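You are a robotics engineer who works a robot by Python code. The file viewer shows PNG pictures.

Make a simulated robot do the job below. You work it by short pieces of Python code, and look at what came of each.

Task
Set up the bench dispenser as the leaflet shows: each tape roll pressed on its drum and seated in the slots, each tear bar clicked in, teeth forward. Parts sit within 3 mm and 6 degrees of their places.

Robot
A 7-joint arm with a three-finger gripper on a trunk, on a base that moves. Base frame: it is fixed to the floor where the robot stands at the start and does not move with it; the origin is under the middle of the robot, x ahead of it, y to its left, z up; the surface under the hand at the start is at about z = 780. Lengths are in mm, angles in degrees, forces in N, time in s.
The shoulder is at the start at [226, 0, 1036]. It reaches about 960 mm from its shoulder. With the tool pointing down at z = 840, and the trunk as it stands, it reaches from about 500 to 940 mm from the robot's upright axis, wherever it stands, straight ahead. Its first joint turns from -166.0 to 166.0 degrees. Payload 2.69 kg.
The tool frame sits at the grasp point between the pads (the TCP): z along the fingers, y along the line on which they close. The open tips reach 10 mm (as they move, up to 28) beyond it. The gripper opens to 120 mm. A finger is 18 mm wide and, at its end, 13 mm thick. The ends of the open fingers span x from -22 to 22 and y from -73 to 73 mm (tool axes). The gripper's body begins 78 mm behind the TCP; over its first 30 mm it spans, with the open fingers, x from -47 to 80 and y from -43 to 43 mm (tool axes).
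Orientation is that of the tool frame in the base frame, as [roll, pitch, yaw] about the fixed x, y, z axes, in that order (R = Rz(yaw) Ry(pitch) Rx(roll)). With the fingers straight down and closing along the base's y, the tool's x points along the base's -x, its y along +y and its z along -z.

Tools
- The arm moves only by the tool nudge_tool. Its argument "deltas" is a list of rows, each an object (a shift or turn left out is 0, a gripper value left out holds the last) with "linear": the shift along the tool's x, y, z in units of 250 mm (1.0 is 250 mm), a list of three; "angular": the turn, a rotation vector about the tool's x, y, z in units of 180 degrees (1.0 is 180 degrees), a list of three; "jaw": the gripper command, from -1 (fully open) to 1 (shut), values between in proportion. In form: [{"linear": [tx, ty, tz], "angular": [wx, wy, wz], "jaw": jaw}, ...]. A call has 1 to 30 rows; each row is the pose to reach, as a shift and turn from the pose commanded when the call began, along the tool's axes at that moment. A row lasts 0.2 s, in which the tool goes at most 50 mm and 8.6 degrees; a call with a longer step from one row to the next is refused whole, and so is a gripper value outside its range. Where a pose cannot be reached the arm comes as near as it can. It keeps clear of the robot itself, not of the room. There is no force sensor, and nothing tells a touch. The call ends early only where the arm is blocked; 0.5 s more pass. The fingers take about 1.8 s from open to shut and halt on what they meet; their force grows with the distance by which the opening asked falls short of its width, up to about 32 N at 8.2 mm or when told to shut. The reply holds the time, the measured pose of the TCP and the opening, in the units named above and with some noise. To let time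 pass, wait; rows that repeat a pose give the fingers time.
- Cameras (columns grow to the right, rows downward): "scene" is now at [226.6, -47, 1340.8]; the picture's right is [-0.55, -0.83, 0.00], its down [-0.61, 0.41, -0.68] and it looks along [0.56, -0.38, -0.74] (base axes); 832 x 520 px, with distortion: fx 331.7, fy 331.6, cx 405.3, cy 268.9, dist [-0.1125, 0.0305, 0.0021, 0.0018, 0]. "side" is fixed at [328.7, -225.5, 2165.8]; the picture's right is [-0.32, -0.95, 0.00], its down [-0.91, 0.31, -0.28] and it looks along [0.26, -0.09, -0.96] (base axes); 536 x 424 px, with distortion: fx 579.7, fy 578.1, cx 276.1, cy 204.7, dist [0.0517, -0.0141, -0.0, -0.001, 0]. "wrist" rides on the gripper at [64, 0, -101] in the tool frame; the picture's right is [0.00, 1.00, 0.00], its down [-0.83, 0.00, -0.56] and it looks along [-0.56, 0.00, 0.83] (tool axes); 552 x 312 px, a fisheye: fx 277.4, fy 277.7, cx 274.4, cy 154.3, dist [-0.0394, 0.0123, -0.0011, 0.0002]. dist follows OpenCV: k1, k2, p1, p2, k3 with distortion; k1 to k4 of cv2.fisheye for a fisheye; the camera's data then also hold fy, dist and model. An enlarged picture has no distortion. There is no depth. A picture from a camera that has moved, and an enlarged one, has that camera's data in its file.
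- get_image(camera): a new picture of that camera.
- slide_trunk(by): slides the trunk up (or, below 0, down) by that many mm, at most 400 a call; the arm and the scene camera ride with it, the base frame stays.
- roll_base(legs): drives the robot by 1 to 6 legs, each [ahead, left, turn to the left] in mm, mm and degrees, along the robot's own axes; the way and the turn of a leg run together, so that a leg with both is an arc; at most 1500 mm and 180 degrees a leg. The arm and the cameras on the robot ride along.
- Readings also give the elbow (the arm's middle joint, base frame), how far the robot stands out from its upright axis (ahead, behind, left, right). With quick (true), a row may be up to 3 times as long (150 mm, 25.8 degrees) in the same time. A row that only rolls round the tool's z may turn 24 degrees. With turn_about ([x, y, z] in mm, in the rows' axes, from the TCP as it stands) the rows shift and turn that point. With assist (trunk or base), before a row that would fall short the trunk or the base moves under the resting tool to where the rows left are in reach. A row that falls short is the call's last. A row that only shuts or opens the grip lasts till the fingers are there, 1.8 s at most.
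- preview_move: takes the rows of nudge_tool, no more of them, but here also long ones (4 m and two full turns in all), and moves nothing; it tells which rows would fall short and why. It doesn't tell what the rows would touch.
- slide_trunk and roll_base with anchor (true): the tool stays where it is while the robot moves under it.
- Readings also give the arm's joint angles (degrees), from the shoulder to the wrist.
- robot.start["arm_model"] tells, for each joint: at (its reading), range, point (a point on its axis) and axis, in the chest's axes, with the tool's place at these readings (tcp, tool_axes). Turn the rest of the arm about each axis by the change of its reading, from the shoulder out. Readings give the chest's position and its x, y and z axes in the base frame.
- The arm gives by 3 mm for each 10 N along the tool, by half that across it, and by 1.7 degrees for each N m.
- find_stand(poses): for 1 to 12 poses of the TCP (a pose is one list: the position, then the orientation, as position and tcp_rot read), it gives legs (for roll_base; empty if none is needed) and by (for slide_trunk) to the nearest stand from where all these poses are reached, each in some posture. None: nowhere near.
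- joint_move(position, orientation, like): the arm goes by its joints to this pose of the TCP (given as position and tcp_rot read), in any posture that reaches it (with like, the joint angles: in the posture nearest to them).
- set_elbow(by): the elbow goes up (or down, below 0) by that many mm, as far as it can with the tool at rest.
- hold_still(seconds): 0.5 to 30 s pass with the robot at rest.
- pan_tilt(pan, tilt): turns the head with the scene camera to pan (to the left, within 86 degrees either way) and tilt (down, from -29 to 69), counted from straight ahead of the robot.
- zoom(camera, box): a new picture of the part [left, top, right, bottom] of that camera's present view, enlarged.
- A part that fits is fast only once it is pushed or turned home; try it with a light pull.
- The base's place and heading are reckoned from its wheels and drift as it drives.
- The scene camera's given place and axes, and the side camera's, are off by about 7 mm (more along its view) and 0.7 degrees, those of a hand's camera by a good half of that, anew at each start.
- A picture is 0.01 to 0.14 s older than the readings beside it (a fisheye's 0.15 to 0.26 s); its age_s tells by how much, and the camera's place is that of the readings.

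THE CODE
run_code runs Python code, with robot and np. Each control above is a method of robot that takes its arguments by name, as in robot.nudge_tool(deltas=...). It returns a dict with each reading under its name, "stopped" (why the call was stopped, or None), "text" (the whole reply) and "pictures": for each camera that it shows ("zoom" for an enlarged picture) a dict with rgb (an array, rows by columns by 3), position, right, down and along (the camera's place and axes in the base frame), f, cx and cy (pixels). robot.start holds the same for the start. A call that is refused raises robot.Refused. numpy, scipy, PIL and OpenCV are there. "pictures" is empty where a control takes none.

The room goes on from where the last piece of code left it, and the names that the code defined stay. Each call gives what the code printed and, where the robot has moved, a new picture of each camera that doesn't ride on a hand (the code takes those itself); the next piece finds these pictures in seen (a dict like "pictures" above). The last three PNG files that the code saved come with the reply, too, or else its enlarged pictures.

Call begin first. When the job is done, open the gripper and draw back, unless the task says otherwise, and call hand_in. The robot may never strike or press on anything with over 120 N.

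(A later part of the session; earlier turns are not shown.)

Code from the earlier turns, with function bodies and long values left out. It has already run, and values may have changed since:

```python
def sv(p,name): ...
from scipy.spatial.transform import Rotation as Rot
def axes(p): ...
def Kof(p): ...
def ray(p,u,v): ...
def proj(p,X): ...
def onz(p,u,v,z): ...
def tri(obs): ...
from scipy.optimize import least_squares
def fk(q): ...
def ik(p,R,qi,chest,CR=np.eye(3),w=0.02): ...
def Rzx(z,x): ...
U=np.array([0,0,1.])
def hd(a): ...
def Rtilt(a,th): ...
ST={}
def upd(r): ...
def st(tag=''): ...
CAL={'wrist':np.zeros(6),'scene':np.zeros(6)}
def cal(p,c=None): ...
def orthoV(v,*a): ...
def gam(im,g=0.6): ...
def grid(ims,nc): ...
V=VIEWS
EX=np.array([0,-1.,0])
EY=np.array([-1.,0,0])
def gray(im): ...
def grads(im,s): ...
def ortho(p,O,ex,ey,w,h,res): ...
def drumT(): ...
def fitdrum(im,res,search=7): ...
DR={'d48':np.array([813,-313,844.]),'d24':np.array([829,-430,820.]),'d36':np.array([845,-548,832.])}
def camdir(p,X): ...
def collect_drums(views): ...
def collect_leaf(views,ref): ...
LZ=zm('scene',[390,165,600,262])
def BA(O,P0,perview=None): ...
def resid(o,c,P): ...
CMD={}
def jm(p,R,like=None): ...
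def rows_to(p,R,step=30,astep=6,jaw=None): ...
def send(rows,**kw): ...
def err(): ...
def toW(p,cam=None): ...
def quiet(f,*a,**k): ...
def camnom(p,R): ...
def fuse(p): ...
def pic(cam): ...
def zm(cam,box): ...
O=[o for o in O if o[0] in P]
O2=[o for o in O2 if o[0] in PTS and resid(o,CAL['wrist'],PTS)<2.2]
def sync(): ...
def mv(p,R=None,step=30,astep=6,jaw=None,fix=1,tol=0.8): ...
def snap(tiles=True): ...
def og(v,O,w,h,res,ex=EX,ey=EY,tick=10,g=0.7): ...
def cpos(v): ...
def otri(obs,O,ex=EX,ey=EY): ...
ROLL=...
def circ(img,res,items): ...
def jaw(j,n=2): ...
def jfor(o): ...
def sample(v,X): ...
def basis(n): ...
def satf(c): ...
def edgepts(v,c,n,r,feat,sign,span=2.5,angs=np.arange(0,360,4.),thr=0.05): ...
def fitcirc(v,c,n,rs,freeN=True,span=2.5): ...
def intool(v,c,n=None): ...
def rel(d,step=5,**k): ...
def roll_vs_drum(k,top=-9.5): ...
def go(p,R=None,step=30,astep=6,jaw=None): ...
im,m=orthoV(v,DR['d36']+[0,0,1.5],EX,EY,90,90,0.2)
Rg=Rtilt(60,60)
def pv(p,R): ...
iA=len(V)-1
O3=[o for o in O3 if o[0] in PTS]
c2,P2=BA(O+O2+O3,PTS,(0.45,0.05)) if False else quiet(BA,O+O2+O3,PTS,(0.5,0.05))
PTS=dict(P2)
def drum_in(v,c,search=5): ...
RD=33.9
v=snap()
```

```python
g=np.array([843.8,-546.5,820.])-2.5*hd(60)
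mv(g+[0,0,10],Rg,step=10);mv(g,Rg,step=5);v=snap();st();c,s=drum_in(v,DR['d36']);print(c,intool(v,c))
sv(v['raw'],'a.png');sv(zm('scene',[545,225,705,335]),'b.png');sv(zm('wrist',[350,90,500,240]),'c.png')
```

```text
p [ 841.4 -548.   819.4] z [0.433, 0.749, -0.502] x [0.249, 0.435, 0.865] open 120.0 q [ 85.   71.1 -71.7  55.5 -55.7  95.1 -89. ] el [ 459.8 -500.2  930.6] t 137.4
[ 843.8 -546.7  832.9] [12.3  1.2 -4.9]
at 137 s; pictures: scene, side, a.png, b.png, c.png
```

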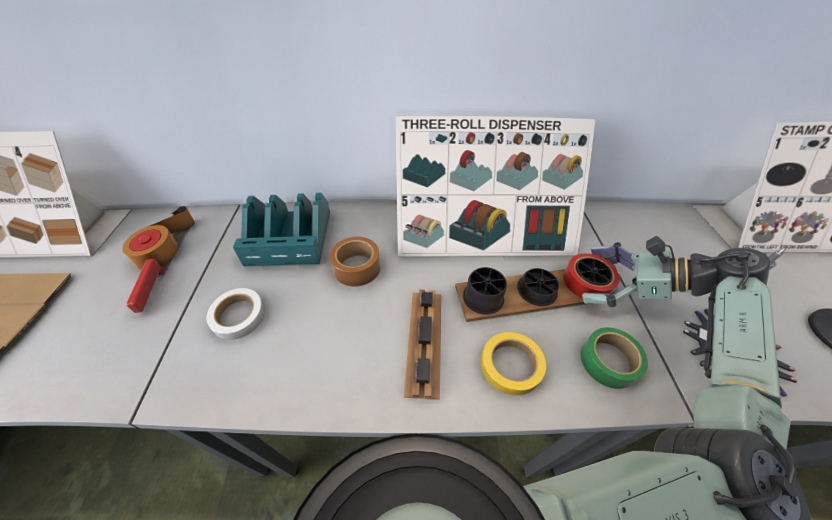

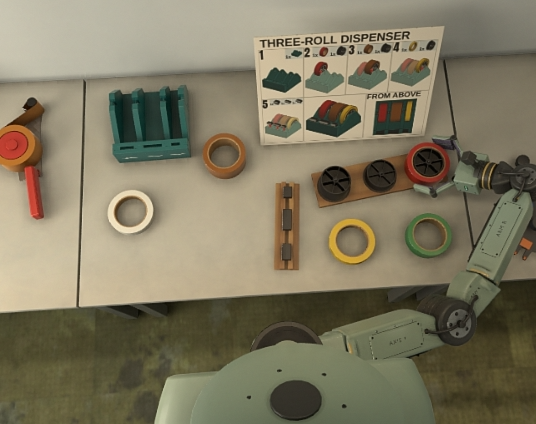

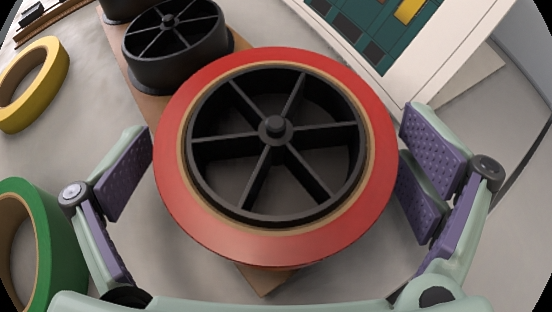

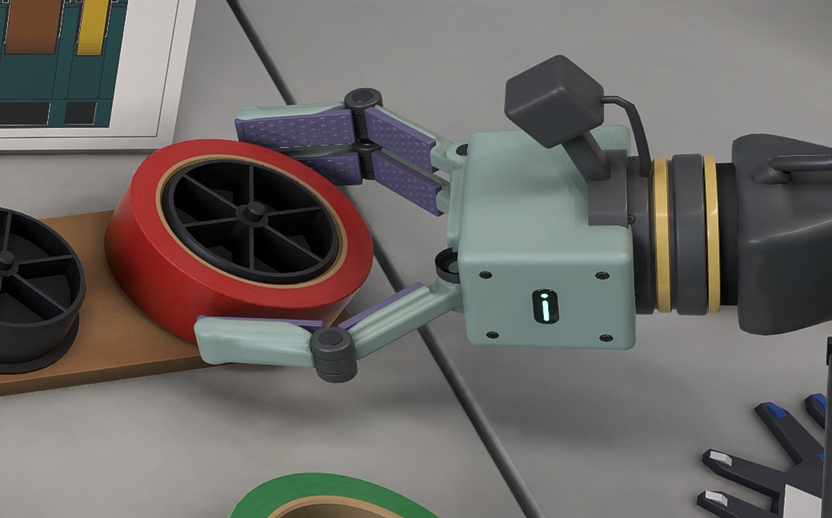

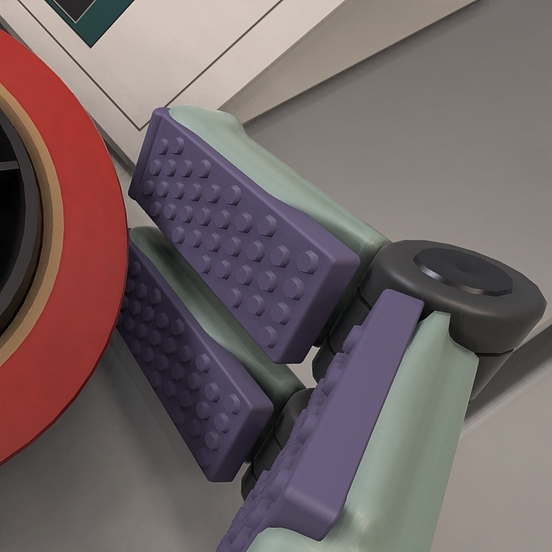

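```python
rel(CMD['R'][:,1]*0.9)
jaw(jfor(110));jaw(1);st('closed');print(err())
v=snap();c,s=drum_in(v,DR['d36']);print(c,intool(v,c))
rel([0,0,4],step=2);rel([0,0,8],step=2);st()
rel([0,0,50],step=12);st()
v=snap();p=v['raw']
c,n,e=fitcirc(v,p['ep']+p['eR']@[10,0.3,-3.6],U,[(41.1,satf,1)]);print(c,n.round(3).tolist(),e,[a.round(3).tolist() for a in intool(v,c,n)])
sv(v['raw'],'a.png');sv(zm('scene',[545,195,705,315]),'b.png')
```

```text
closed p [ 842.9 -547.   818.7] z [0.44, 0.745, -0.501] x [0.252, 0.434, 0.865] open 103.9 q [ 85.2  71.1 -71.7  55.9 -55.8  94.6 -88.6] el [ 457.2 -496.6  929.2] t 140.0
[-0.44, 2.13, -1.3, -0.19, -0.12, -0.45]
[ 844.4 -545.8  831. ] [11.6  0.1 -4.2]
 p [ 843.6 -547.6  830.9] z [0.434, 0.746, -0.505] x [0.255, 0.436, 0.863] open 103.9 q [ 85.3  71.8 -71.3  56.5 -55.5  94.8 -87.4] el [ 454.7 -498.7  932. ] t 142.9
 p [ 844.8 -547.8  882.1] z [0.435, 0.746, -0.505] x [0.255, 0.435, 0.863] open 103.9 q [ 85.4  75.4 -69.   58.1 -53.4  96.3 -83. ] el [ 456.4 -504.   956.7] t 144.5
[ 845.8 -545.5  891.9] [0.004, -0.002, 1.0] (82, 0.002) [[9.801, 0.209, -2.577], [0.864, 0.004, -0.504]]
at 145 s; pictures: scene, side, a.png, b.png
```

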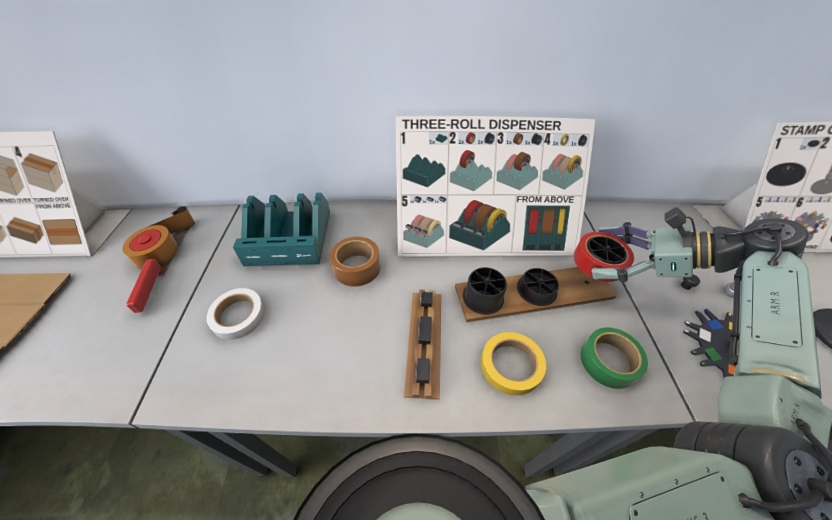

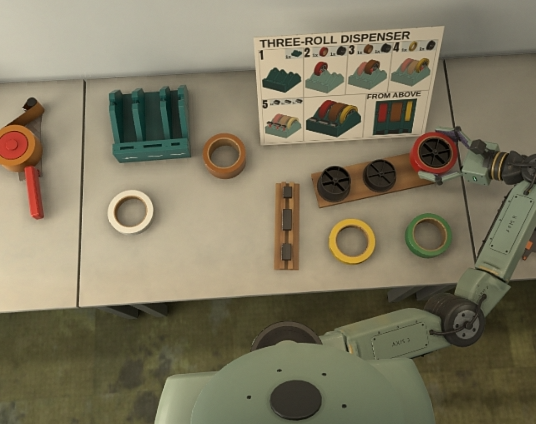

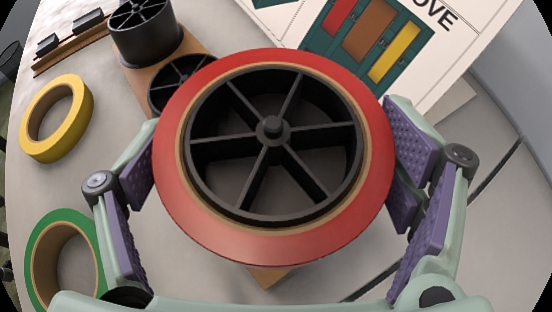

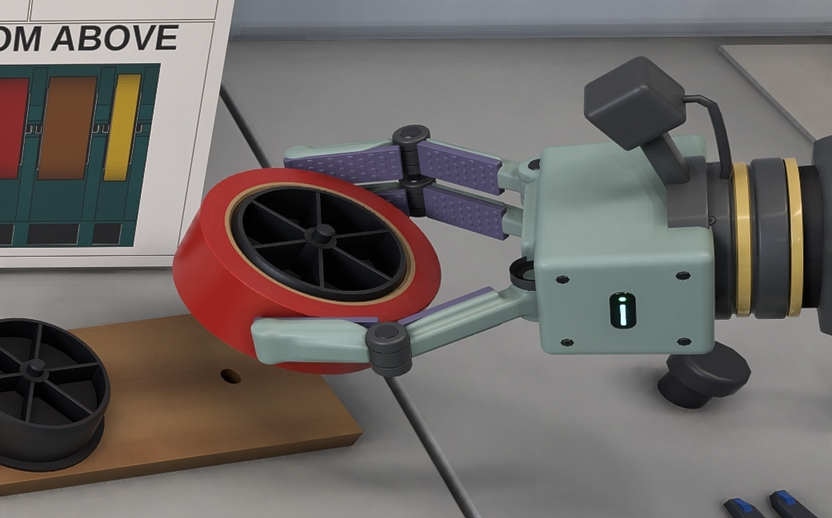

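```python
HOLD=dict(c=np.array([9.8,0.2,-2.6]),n=np.array([.864,.004,-.504]))
sv(np.vstack([og(V[24],[1020,209.5,840],200,100,0.2,ex=[-1,0,0],ey=[0,0,-1]),og(V[22],[1020,54.3,840],200,100,0.2,ex=[-1,0,0],ey=[0,0,-1])]),'a.png')
```

```text
at 145 s; pictures: a.png
```

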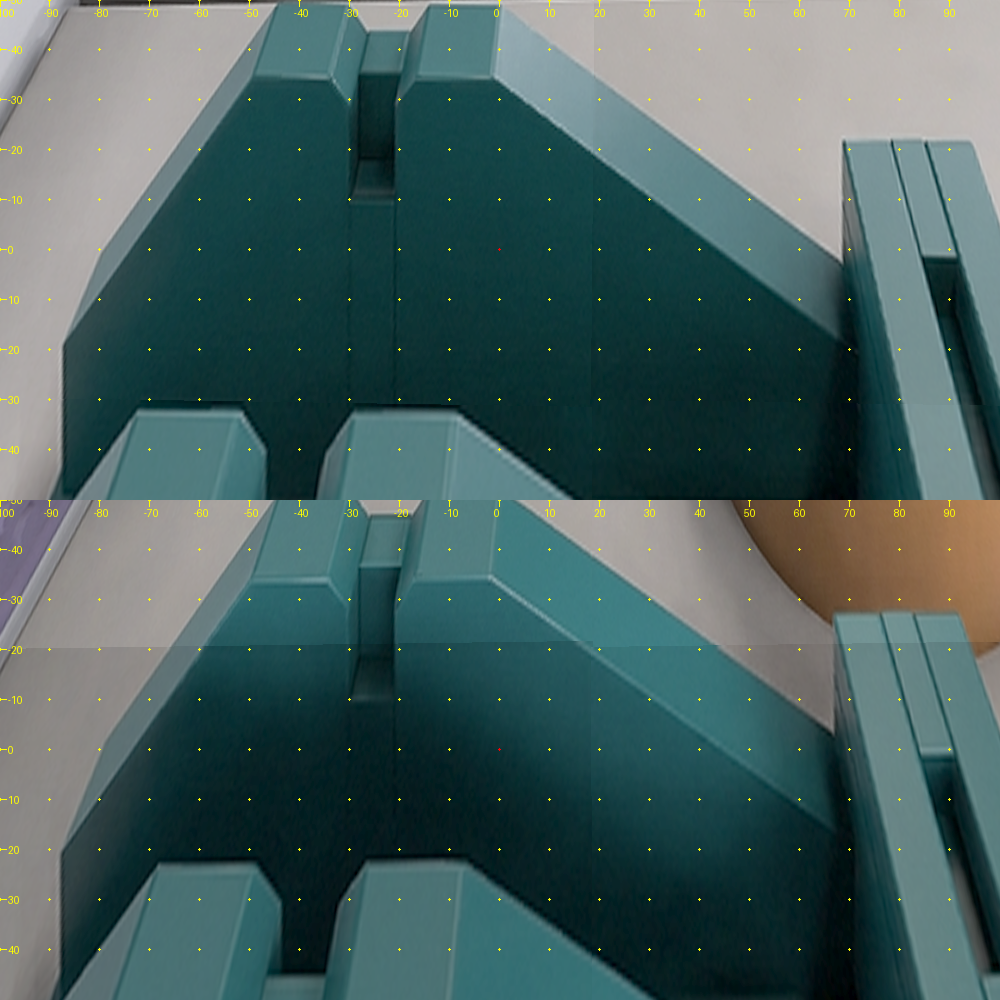

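```python
vhold=V[-1];vclose=V[-2]
z=zm('scene',[560,190,760,315]);p=pic('wrist')
R_=p['eR'];t_=p['ep']
a=og(z,t_+R_@[20,-14,-80],260,180,0.3,ex=-R_[:,2],ey=-R_[:,0])
sv(a,'a.png')
sv(np.vstack([og(V[i],[1130,130,780],300,120,0.4,tick=20) for i in (21,22,24)]),'b.png')
```

```text
at 145 s; pictures: a.png, b.png
```

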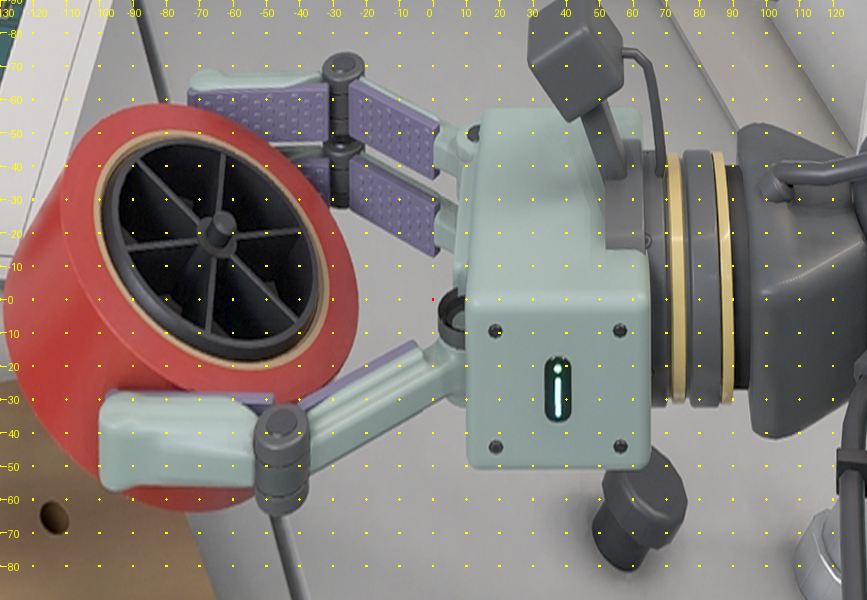

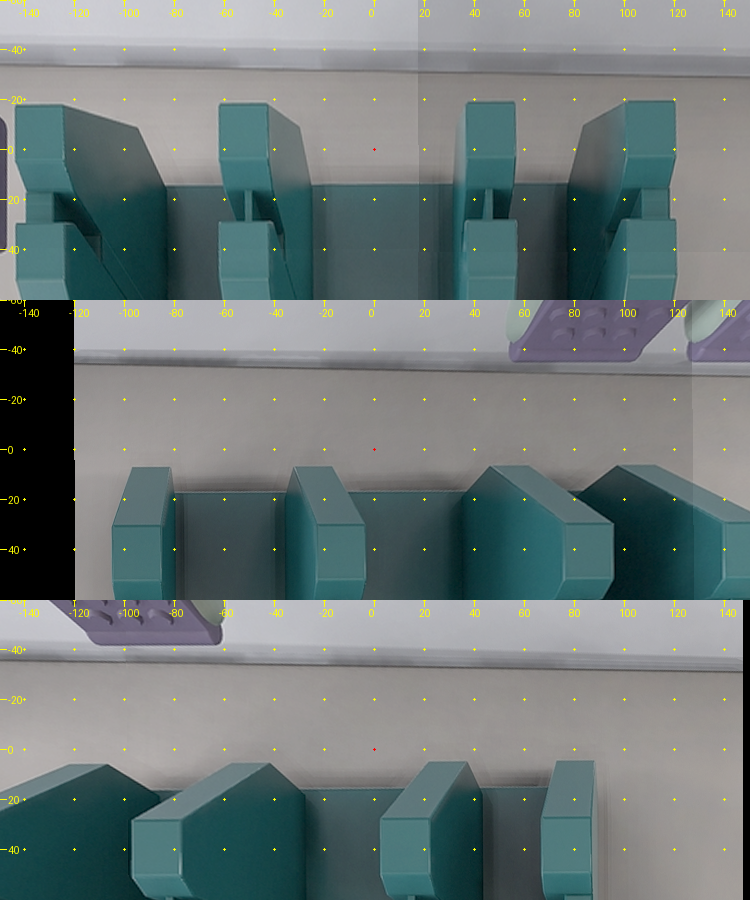

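```python
def loc(v,drums=(),verbose=True):
    "true camera minus assumed camera, from leaflet patches"
    i=[k for k,w in enumerate(V) if w is v][0]
    o=[a for a in collect_leaf([i],LZ) if a[0] in PTS]
    q=cal(v['raw'])
    def f(x):
        A=Rot.from_rotvec(np.radians(x[3:])).as_matrix()@axes(q)
        return np.r_[np.ravel([np.cross(PTS[k]-q['position']-x[:3],A@d) for k,_,d,_ in o])/.1,x[3:]/.08,x[:3]/.8]
    s=least_squares(f,np.zeros(6),loss='soft_l1',f_scale=1.5)
    if verbose: print('loc',len(o),s.x.round(2).tolist())
    Re=Rot.from_rotvec(np.radians(s.x[3:])).as_matrix()
    return lambda X:q['position']+s.x[:3]+Re@(X-q['position'])
def heldpt(v,c): return v['raw']['ep']+v['raw']['eR']@c
DT=HOLD['c']+HOLD['n']*2.4
home=loc(vclose)(heldpt(vclose,DT));print(home)
print(loc(vhold)(heldpt(vhold,DT)))
def servo_home(dz,step=5):
    v=snap();x=loc(v)(heldpt(v,DT));e=home+[0,0,dz]-x;print('at',x,'corr',e);rel(e,step=step)
servo_home(20,12);servo_home(9);servo_home(7)
v=snap();print(loc(v)(heldpt(v,DT))-home)
sv(v['raw'],'a.png')
```

```text
loc 6 [0.2, -0.07, 0.37, -0.14, 0.02, -0.0]
[ 844.9 -545.7  831.3]
loc 7 [-0.09, -0.69, -0.56, -0.03, -0.02, -0.11]
[ 845.9 -546.3  893.7]
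loc 7 [-0.44, -0.13, -0.04, -0.23, 0.01, -0.19]
at [ 845.6 -546.1  893.9] corr [ -0.7   0.4 -42.6]
loc 5 [0.7, -0.44, -0.42, -0.07, 0.02, -0.03]
at [ 845.5 -547.1  850.2] corr [-0.6  1.4 -9.9]
loc 4 [1.29, -0.04, -0.3, -0.05, 0.01, -0.03]
at [ 844.7 -545.5  840.5] corr [ 0.2 -0.2 -2.2]
loc 4 [0.25, 0.89, -1.69, -0.07, 0.05, -0.03]
[0.4 1.  6.8]
at 150 s; pictures: scene, side, a.png
```

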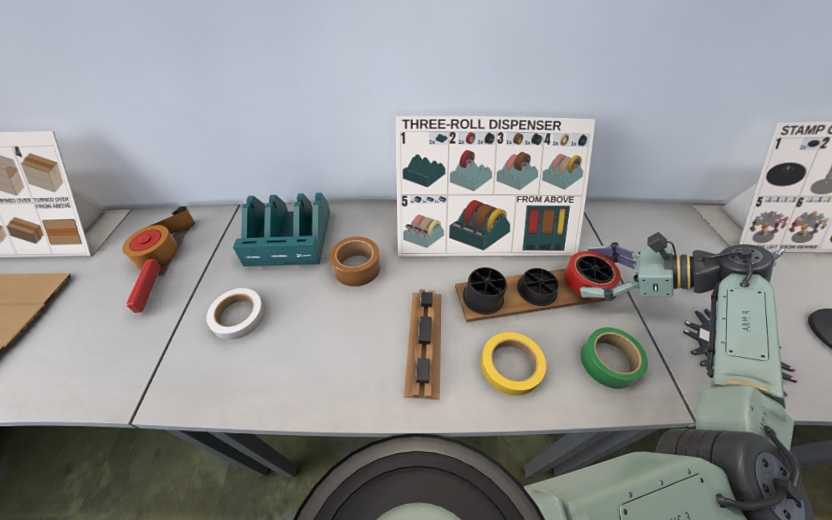

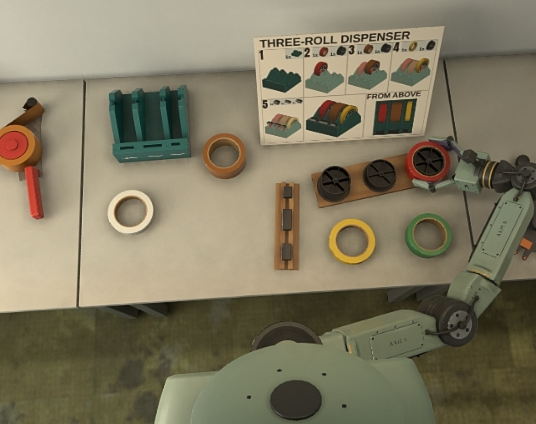

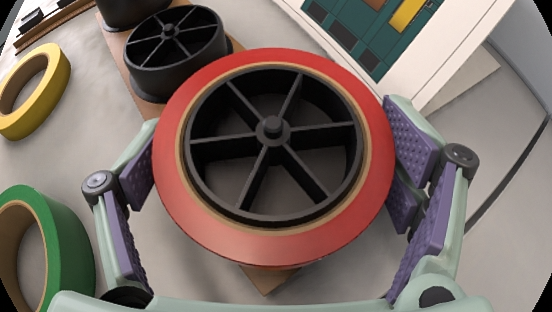

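```python
home=np.array([844.4,-546.1,831.4])
rel([-0.9,-1.3,-0.5])
for dz in (4,2,0):
    servo_home(dz,1.5)
v=snap();print(loc(v)(heldpt(v,DT))-home,err())
p=v['raw'];c,n,e=fitcirc(v,heldpt(v,HOLD['c']),U,[(41.1,satf,1)]);print(c,n.round(3).tolist(),e,[a.round(3).tolist() for a in intool(v,c,n)])
sv(v['raw'],'a.png');sv(zm('scene',[545,235,645,315]),'b.png')
```

```text
loc 5 [0.55, 0.52, -0.62, -0.07, 0.02, -0.08]
at [ 843.8 -545.8  837.8] corr [ 0.6 -0.3 -2.4]
loc 6 [0.45, 0.14, -0.98, -0.11, 0.03, -0.06]
at [ 844.3 -546.4  835.4] corr [ 0.1  0.3 -2. ]
loc 6 [-0.21, 0.11, 0.04, -0.11, 0.01, -0.01]
at [ 844.6 -545.4  833. ] corr [-0.2 -0.7 -1.6]
loc 6 [-0.76, 0.45, -0.03, -0.15, 0.03, 0.06]
[-0.7 -0.3  0.3] [0.09, 0.7, -1.34, -0.27, -0.07, -0.55]
[ 844.6 -546.7  829.5] [0.0, -0.001, 1.0] (81, 0.001) [[9.798, 0.207, -2.596], [0.864, 0.004, -0.504]]
at 155 s; pictures: scene, side, a.png, b.png
```

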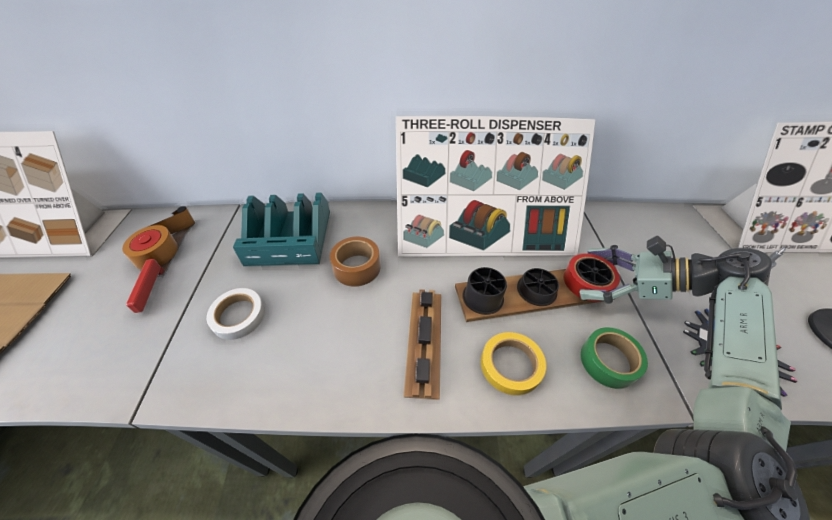

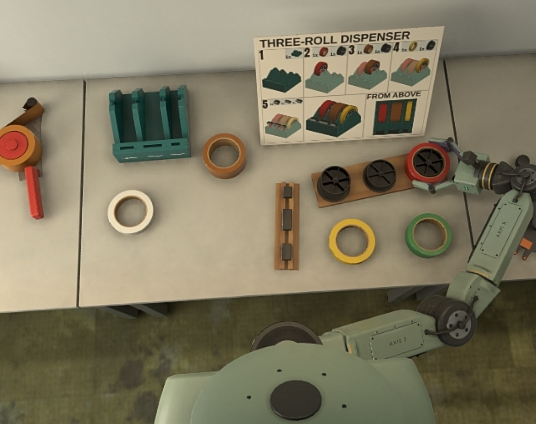

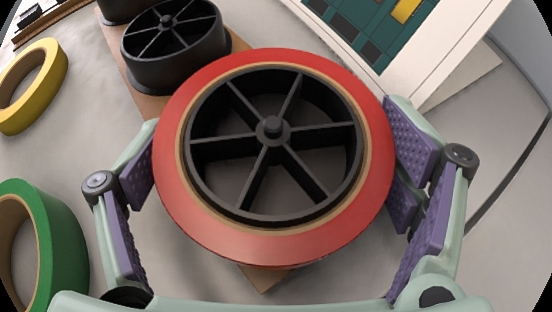

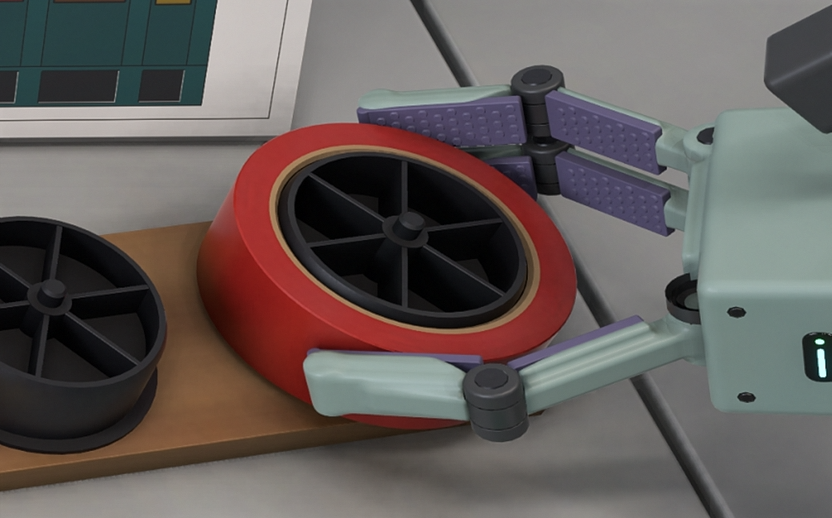

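```python
rel([0,0,-0.5]);jaw(-1);sync();go(CMD['p']+[0,0,20],step=8);go(CMD['p']+[0,0,70],step=20);st()
def og_tool(v,O,ex,ey,w,h,res):
    p=v['raw'];return og(v,p['ep']+p['eR']@np.array(O,float),w,h,res,ex=p['eR']@np.array(ex,float),ey=p['eR']@np.array(ey,float))
sv(np.hstack([og_tool(vclose,[0,52,-10],[1,0,0],[0,0,-1],70,90,0.2),og_tool(V[8],[0,60,-10],[1,0,0],[0,0,-1],70,90,0.2),og_tool(V[8],[0,-60,-10],[1,0,0],[0,0,-1],70,90,0.2)]),'a.png')
def RB(a,th): return Rtilt(a+180,-th)
for P_,R_ in [([844,-547,821],RB(60,55)),([1045,188,857],Rtilt(90,35)),([1045,188,950],Rtilt(90,35)),([1045,70,857],Rtilt(90,40))]:
    q,e=ik(P_,R_,np.r_[ST['q'][:6],60 if P_[0]<900 else -30] if P_[0]<900 else np.array([0,95,-90,50,-70,70,-30.]),ST['chest'],ST['CR']);print(q,e,fk(q)[2][3]+ST['chest'])
```

```text
p [ 842.2 -550.1  908.4] z [0.434, 0.745, -0.506] x [0.259, 0.435, 0.863] open 119.8 q [ 84.9  77.2 -67.3  57.6 -52.9  97.9 -81. ] el [ 457.5 -507.9  969.4] t 158.4
[ 86.1  75.  -77.2  58.4 -54.4  91.8  92.1] 0.004584783798967433 [ 456.1 -502.5  950.5]
[  7.   89.1 -85.3  51.  -67.3  69.5 -50.8] 0.0029292410200248793 [ 759.6 -164.8 1032.9]
[  5.2  96.4 -82.2  47.  -64.5  76.5 -49.1] 0.003982867316381258 [ 757.  -153.1 1080.5]
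[ 24.   85.3 -82.1  62.8 -65.2  71.  -56.5] 0.00398400721407744 [ 740.5 -269.8 1011.5]
at 158 s; pictures: scene, side, a.png
```

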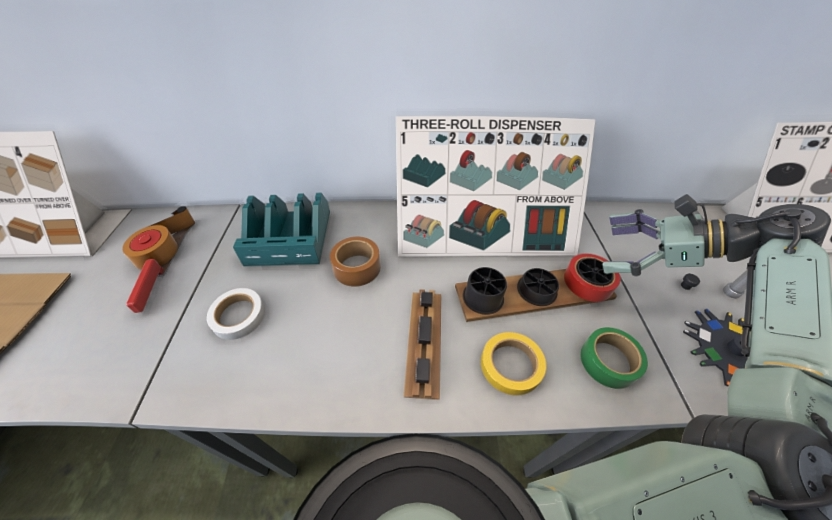

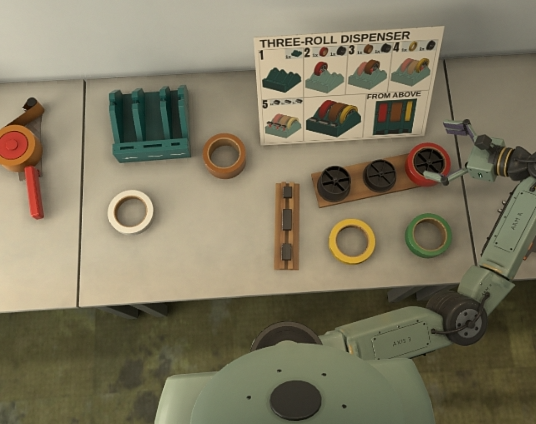

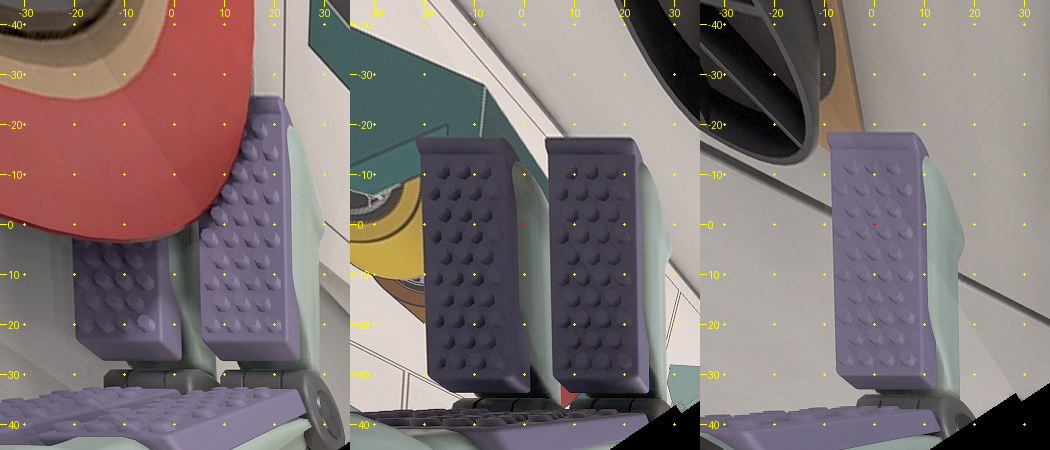

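```python
def boxpts(x0,x1,y0,y1,z0,z1,s=2):
    g=np.stack(np.meshgrid(*[np.linspace(a,b,max(2,int(abs(b-a)/s)+1)) for a,b in ((x0,x1),(y0,y1),(z0,z1))],indexing='ij'),-1)
    m=np.zeros(g.shape[:3],bool);m[[0,-1]]=1;m[:,[0,-1]]=1;m[:,:,[0,-1]]=1;return g[m]
def tipz(o): return np.interp(o,[0,40,80,104,110,120],[26,28,23,16.5,14,9.5])
def handpts(o):
    r=o/2;t=tipz(o)
    F=[boxpts(-9,9,-r-13,-r,t-52,t),boxpts(4,22,r,r+13,t-52,t),boxpts(-22,-4,r,r+13,t-52,t),boxpts(-12,12,-r-17,-r,t-68,t-52),boxpts(-25,25,r,r+17,t-68,t-52)]
    B=[boxpts(-28,28,-43,43,-135,-78,5),boxpts(-47,-28,-25,25,-140,-85,5),boxpts(50,84,-16,16,-128,-92,5),boxpts(-45,45,-45,45,-280,-135,8)]
    return np.vstack(F),np.vstack(B)
WALLS=[(209.3,223),(153.1,166.8),(84.7,98.4),(40.6,54.3)]
NS=1045.8;ZA=854.
def wall_dist(P,rolls=()):
    y=P[:,0]-NS;z=P[:,2]
    d2=np.max([z-874.3,((-y-24.2)*.77+(z-874.3))/np.hypot(1,.77),((y-24)*1.4+(z-874.3))/np.hypot(1,1.4),y-62],0)
    out=[]
    for a,b in WALLS:
        dt=np.maximum(a-P[:,1],P[:,1]-b);out.append(np.where((dt>0)&(d2>0),np.hypot(dt,d2),np.maximum(dt,d2)))
    for tc,w,r in rolls:
        dt=abs(P[:,1]-tc)-w/2;dr=np.hypot(y,z-ZA)-r;out.append(np.where((dt>0)&(dr>0),np.hypot(dt,dr),np.maximum(dt,dr)))
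    return np.min(out)
BAY={'red':(209.3+166.8)/2,'brown':(153.1+98.4)/2,'yellow':(84.7+54.3)/2}
def check(k,th,zt,dh,phi=0):
    w=ROLL[k]['w'];o=2*ROLL[k]['r']-.5;zc=791.4+(w+4.3)/2
    F,B=handpts(o);Rg=RB(0,th);tp=np.array([-dh,0,zt-zc])
    Fp=F@Rg.T+tp;Bp=B@Rg.T+tp
    M=Rot.from_rotvec([0,np.radians(phi),0]).as_matrix()@np.array([[0,0,-1.],[-1,0,0],[0,-1,0]]).T[:, [0,1,2]]
    M=Rot.from_rotvec([0,np.radians(phi),0]).as_matrix()@np.array([[0,0,-1.],[1,0,0],[0,-1,0]]).T
    O_=np.array([NS,BAY[k],ZA]);nb={'red':[],'brown':[(BAY['red'],36,52.3)],'yellow':[(BAY['brown'],48,53)]}[k]
    Fd=Fp@M.T+O_;Bd=Bp@M.T+O_
    return 'det %d pick low F %.1f B %.1f | front %.1f back %.1f body %.1f'%(round(np.linalg.det(M)),Fp[:,2].min()+zc,Bp[:,2].min()+zc,wall_dist(Fd[Fd[:,0]<NS],nb),wall_dist(Fd[Fd[:,0]>NS],nb),wall_dist(Bd,nb))
for k,zts in [('red',(818,821)),('brown',(821,824)),('yellow',(809,812))]:
    for th in (50,55,60):
        for zt in zts:
            for dh in (4,7): print(k,th,zt,dh,check(k,th,zt,dh))
sv(V[-1]['raw'],'a.png')
```

```text
red 50 818 4 det 1 pick low F 790.5 B 812.8 | front 5.1 back 3.1 body 18.6
red 50 818 7 det 1 pick low F 790.5 B 812.8 | front 6.8 back 4.5 body 21.6
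red 50 821 4 det 1 pick low F 793.5 B 815.8 | front 3.1 back 1.4 body 18.6
red 50 821 7 det 1 pick low F 793.5 B 815.8 | front 4.8 back 2.7 body 21.6
red 55 818 4 det 1 pick low F 790.5 B 802.0 | front 5.5 back 2.5 body 26.4
red 55 818 7 det 1 pick low F 790.5 B 802.0 | front 7.1 back 3.9 body 29.4
red 55 821 4 det 1 pick low F 793.5 B 805.0 | front 3.3 back 0.9 body 26.4
red 55 821 7 det 1 pick low F 793.5 B 805.0 | front 4.9 back 2.0 body 29.4
red 60 818 4 det 1 pick low F 790.7 B 791.3 | front 6.0 back 1.9 body 33.8
red 60 818 7 det 1 pick low F 790.7 B 791.3 | front 7.4 back 3.1 body 36.8
red 60 821 4 det 1 pick low F 793.7 B 794.3 | front 3.6 back -0.0 body 33.8
red 60 821 7 det 1 pick low F 793.7 B 794.3 | front 4.9 back 1.1 body 36.8
brown 50 821 4 det 1 pick low F 793.9 B 815.8 | front 11.6 back 8.7 body 20.6
brown 50 821 7 det 1 pick low F 793.9 B 815.8 | front 13.3 back 10.1 body 23.4
brown 50 824 4 det 1 pick low F 796.9 B 818.8 | front 9.6 back 7.0 body 22.1
brown 50 824 7 det 1 pick low F 796.9 B 818.8 | front 11.3 back 8.4 body 24.7
brown 55 821 4 det 1 pick low F 793.9 B 805.0 | front 12.7 back 8.8 body 26.9
brown 55 821 7 det 1 pick low F 793.9 B 805.0 | front 14.2 back 10.2 body 29.9
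brown 55 824 4 det 1 pick low F 796.9 B 808.0 | front 10.4 back 6.9 body 27.7
brown 55 824 7 det 1 pick low F 796.9 B 808.0 | front 12.0 back 8.3 body 30.6
brown 60 821 4 det 1 pick low F 794.0 B 794.3 | front 13.6 back 8.8 body 33.8
brown 60 821 7 det 1 pick low F 794.0 B 794.3 | front 15.0 back 10.0 body 36.8
brown 60 824 4 det 1 pick low F 797.0 B 797.3 | front 11.1 back 6.6 body 34.1
brown 60 824 7 det 1 pick low F 797.0 B 797.3 | front 12.5 back 7.9 body 37.1
yellow 50 809 4 det 1 pick low F 783.0 B 803.8 | front 3.1 back 3.1 body 49.2
yellow 50 809 7 det 1 pick low F 783.0 B 803.8 | front 4.8 back 4.6 body 51.5
yellow 50 812 4 det 1 pick low F 786.0 B 806.8 | front 2.2 back 1.4 body 51.1
yellow 50 812 7 det 1 pick low F 786.0 B 806.8 | front 3.9 back 2.9 body 53.4
yellow 55 809 4 det 1 pick low F 782.8 B 793.0 | front 3.2 back 2.4 body 50.1
yellow 55 809 7 det 1 pick low F 782.8 B 793.0 | front 4.3 back 3.7 body 52.5
yellow 55 812 4 det 1 pick low F 785.8 B 796.0 | front 2.1 back 1.4 body 51.8
yellow 55 812 7 det 1 pick low F 785.8 B 796.0 | front 3.7 back 3.2 body 54.3
yellow 60 809 4 det 1 pick low F 782.8 B 782.3 | front 3.8 back 2.0 body 51.2
yellow 60 809 7 det 1 pick low F 782.8 B 782.3 | front 4.2 back 3.7 body 53.8
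yellow 60 812 4 det 1 pick low F 785.8 B 785.3 | front 2.2 back 2.0 body 52.7
yellow 60 812 7 det 1 pick low F 785.8 B 785.3 | front 3.5 back 3.7 body 55.3
at 158 s; pictures: a.png
```

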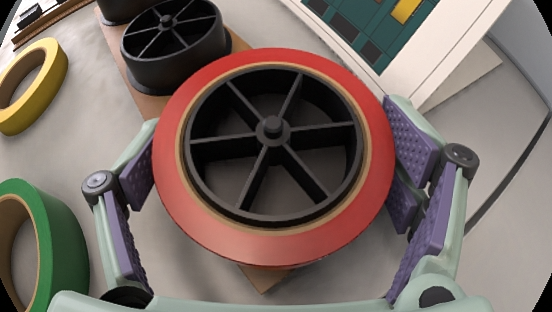

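```python
go([835,-555,960],Rtilt(60,50))
for i in range(2):
    go(CMD['p'],CMD['R']@Rot.from_euler('z',90,degrees=True).as_matrix(),astep=12)
st()
g=np.array([844.0,-546.4,820.5])-5*hd(60);Rg=RB(60,50)
mv(g+[0,0,50]-30*hd(60),Rg);st()
v=snap();print(drum_in(v,DR['d36']))
sv(v['raw'],'a.png');sv(zm('scene',[545,195,745,335]),'b.png')
```

```text
p [ 834.1 -554.1  960.4] z [0.381, 0.663, -0.644] x [-0.325, -0.556, -0.765] open 119.8 q [ 87.6 102.8 -98.4  60.4 -24.8  88.5  90.4] el [ 445.5 -507.7 1110.2] t 163.2
 p [ 827.1 -576.3  870.8] z [0.382, 0.666, -0.641] x [-0.318, -0.557, -0.767] open 119.8 q [  86.5   95.1 -101.8   56.1  -28.9   87.2   83.4] el [ 449.4 -512.7 1057.5] t 165.0
(array([ 842.8, -548. ,  832.1]), np.float64(0.8090996576933328))
at 165 s; pictures: scene, side, a.png, b.png
```

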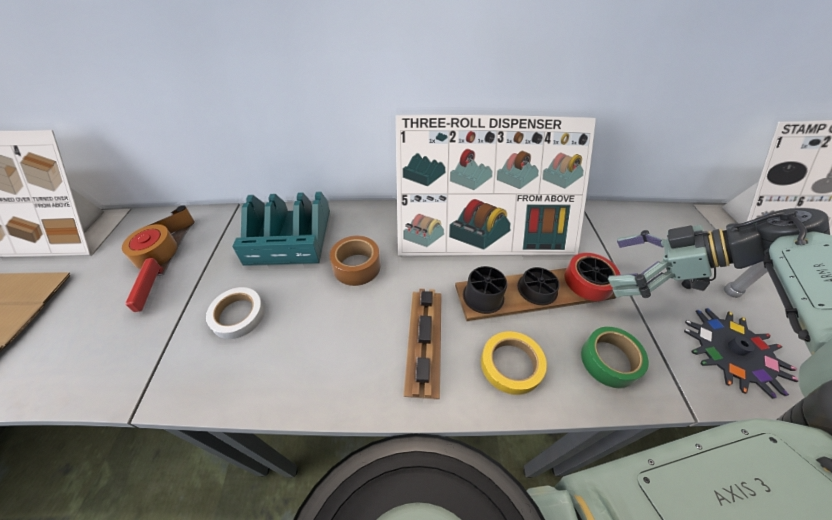

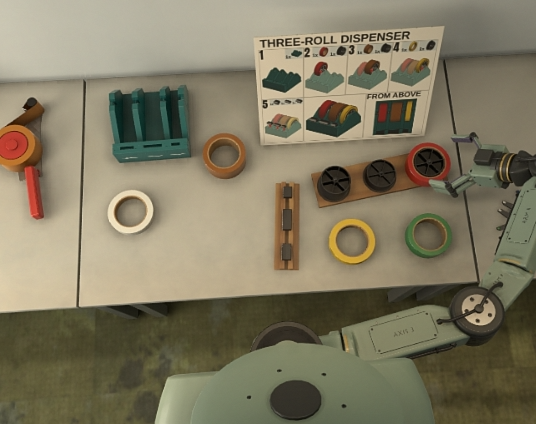

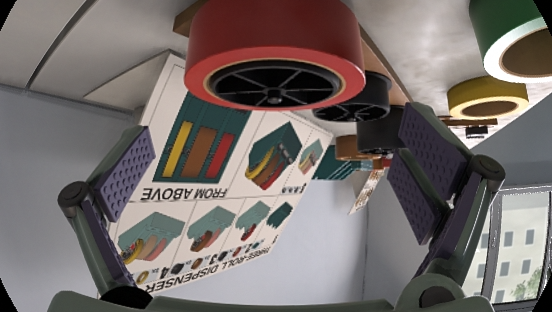

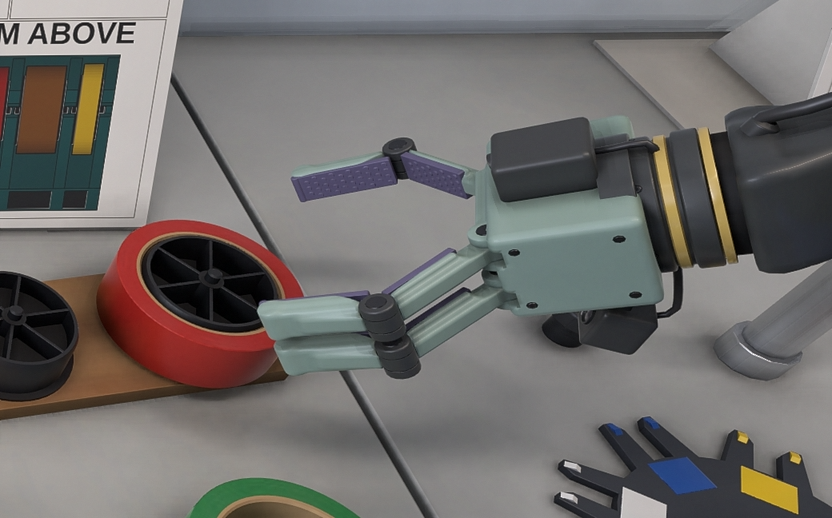

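```python
g=np.array([843.6,-547,820.5])-5*hd(60)
mv(g+[0,0,22],Rg,step=15);v=snap();print(drum_in(v,DR['d36']),loc(v)(v['raw']['ep']))
mv(g+[0,0,6],Rg,step=8);mv(g,Rg,step=3);st()
v=snap();print(loc(v)(v['raw']['ep']),g)
sv(v['raw'],'a.png');sv(zm('scene',[545,225,705,335]),'b.png')
sv(og_tool(v,[0,0,0],[0,1,0],[-.766,0,-.643],150,80,0.15),'c.png')
```

```text
loc 9 [-0.65, -0.64, -0.93, -0.06, -0.24, -0.12]
(array([ 846.1, -541.7,  830.3]), np.float64(0.7083127948562368)) [ 839.6 -553.   842.6]
 p [ 840.5 -550.3  821.3] z [0.38, 0.661, -0.647] x [-0.326, -0.558, -0.763] open 119.8 q [  86.4   91.9 -103.6   60.8  -31.    80.8   83.7] el [ 449.5 -511.8 1037. ] t 170.5
loc 5 [-0.79, -0.94, -1.84, 0.39, 0.06, -0.12]
[ 840.6 -551.9  820. ] [ 841.1 -551.3  820.5]
at 171 s; pictures: scene, side, a.png, b.png, c.png
```

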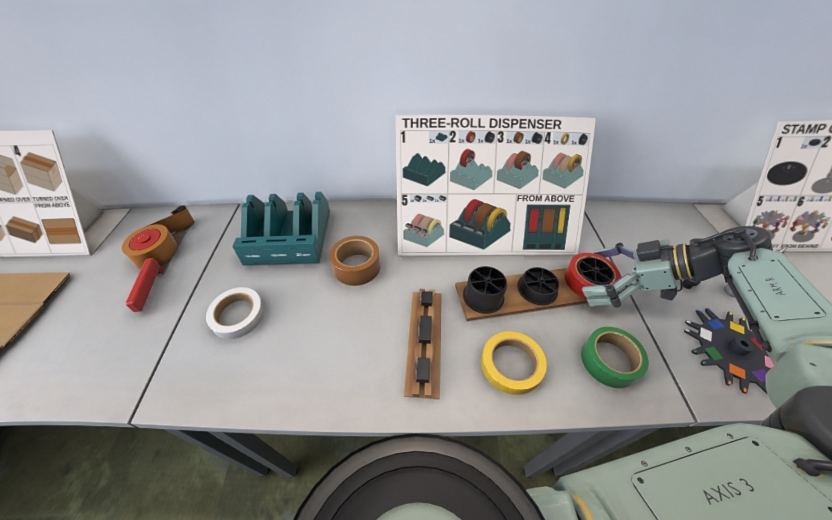

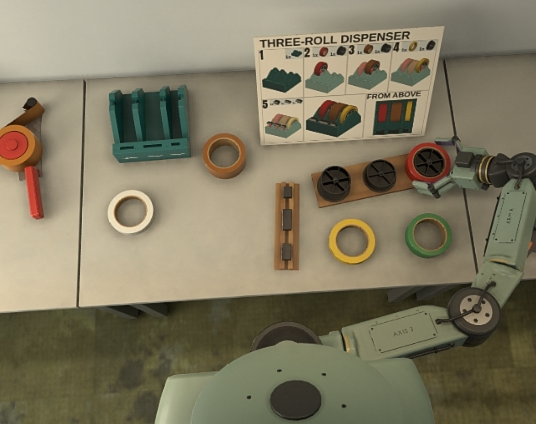

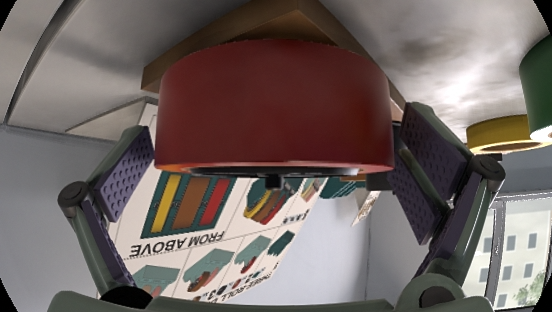

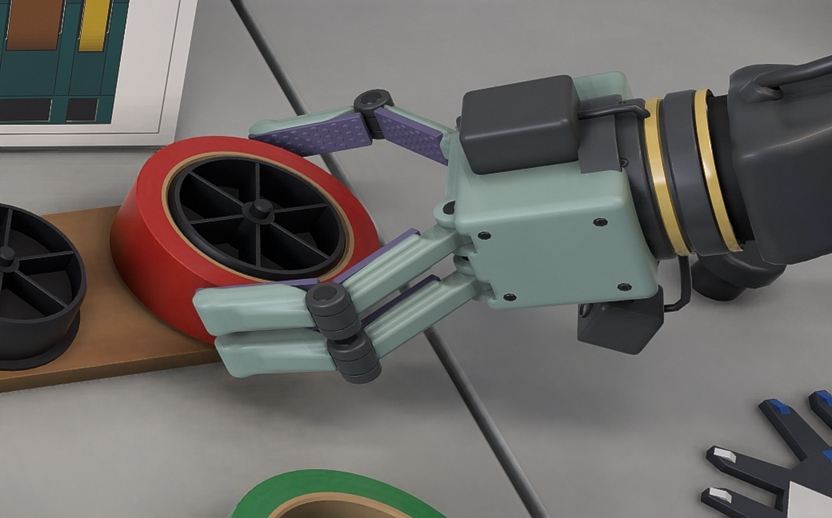

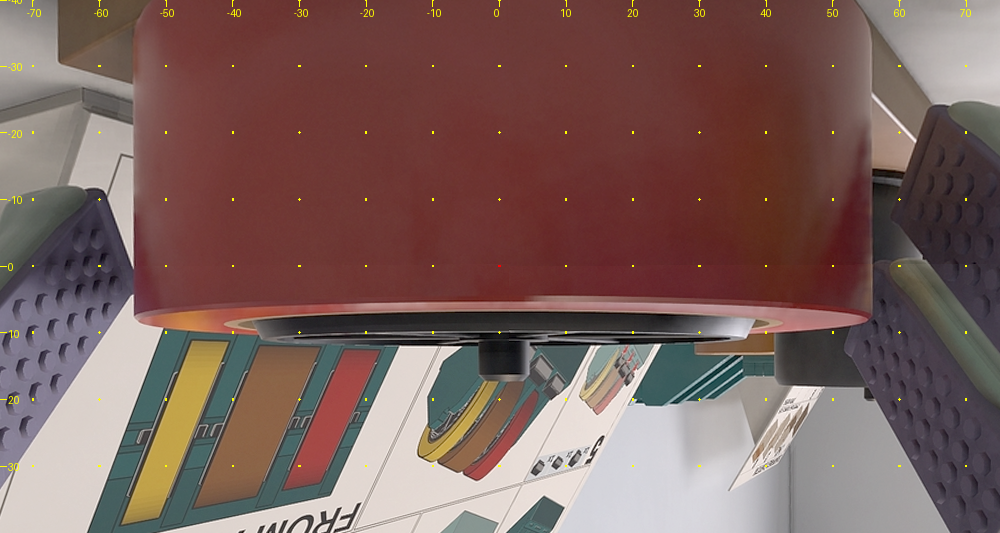

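```python
rel([0,0,0.5]+CMD['R'][:,1]*0.4)
jaw(jfor(110));jaw(1);st('closed');print(err())
vclose=snap()
rel([0,0,4],step=2);rel([0,0,8],step=2);rel([0,0,60],step=12);st()
v=snap()
sv(v['raw'],'a.png');sv(zm('scene',[545,185,705,315]),'b.png')
sv(np.vstack([og_tool(w,[-3.2,0,3.8],[0,1,0],[-.766,0,-.643],150,50,0.15) for w in (vclose,v)]),'c.png')
```

```text
closed p [ 840.6 -550.1  823.4] z [0.382, 0.66, -0.647] x [-0.326, -0.558, -0.763] open 104.2 q [  86.6   92.  -103.5   61.1  -30.9   80.7   83.8] el [ 450.8 -513.8 1038.9] t 173.4
[-0.14, 1.05, 2.4, -0.19, 0.26, -0.15]
 p [ 841.7 -551.2  896.7] z [0.384, 0.66, -0.645] x [-0.326, -0.557, -0.764] open 104.2 q [  87.    97.3 -100.8   61.6  -28.3   83.9   87.5] el [ 447.1 -512.9 1077. ] t 177.2
at 178 s; pictures: scene, side, a.png, b.png, c.png
```

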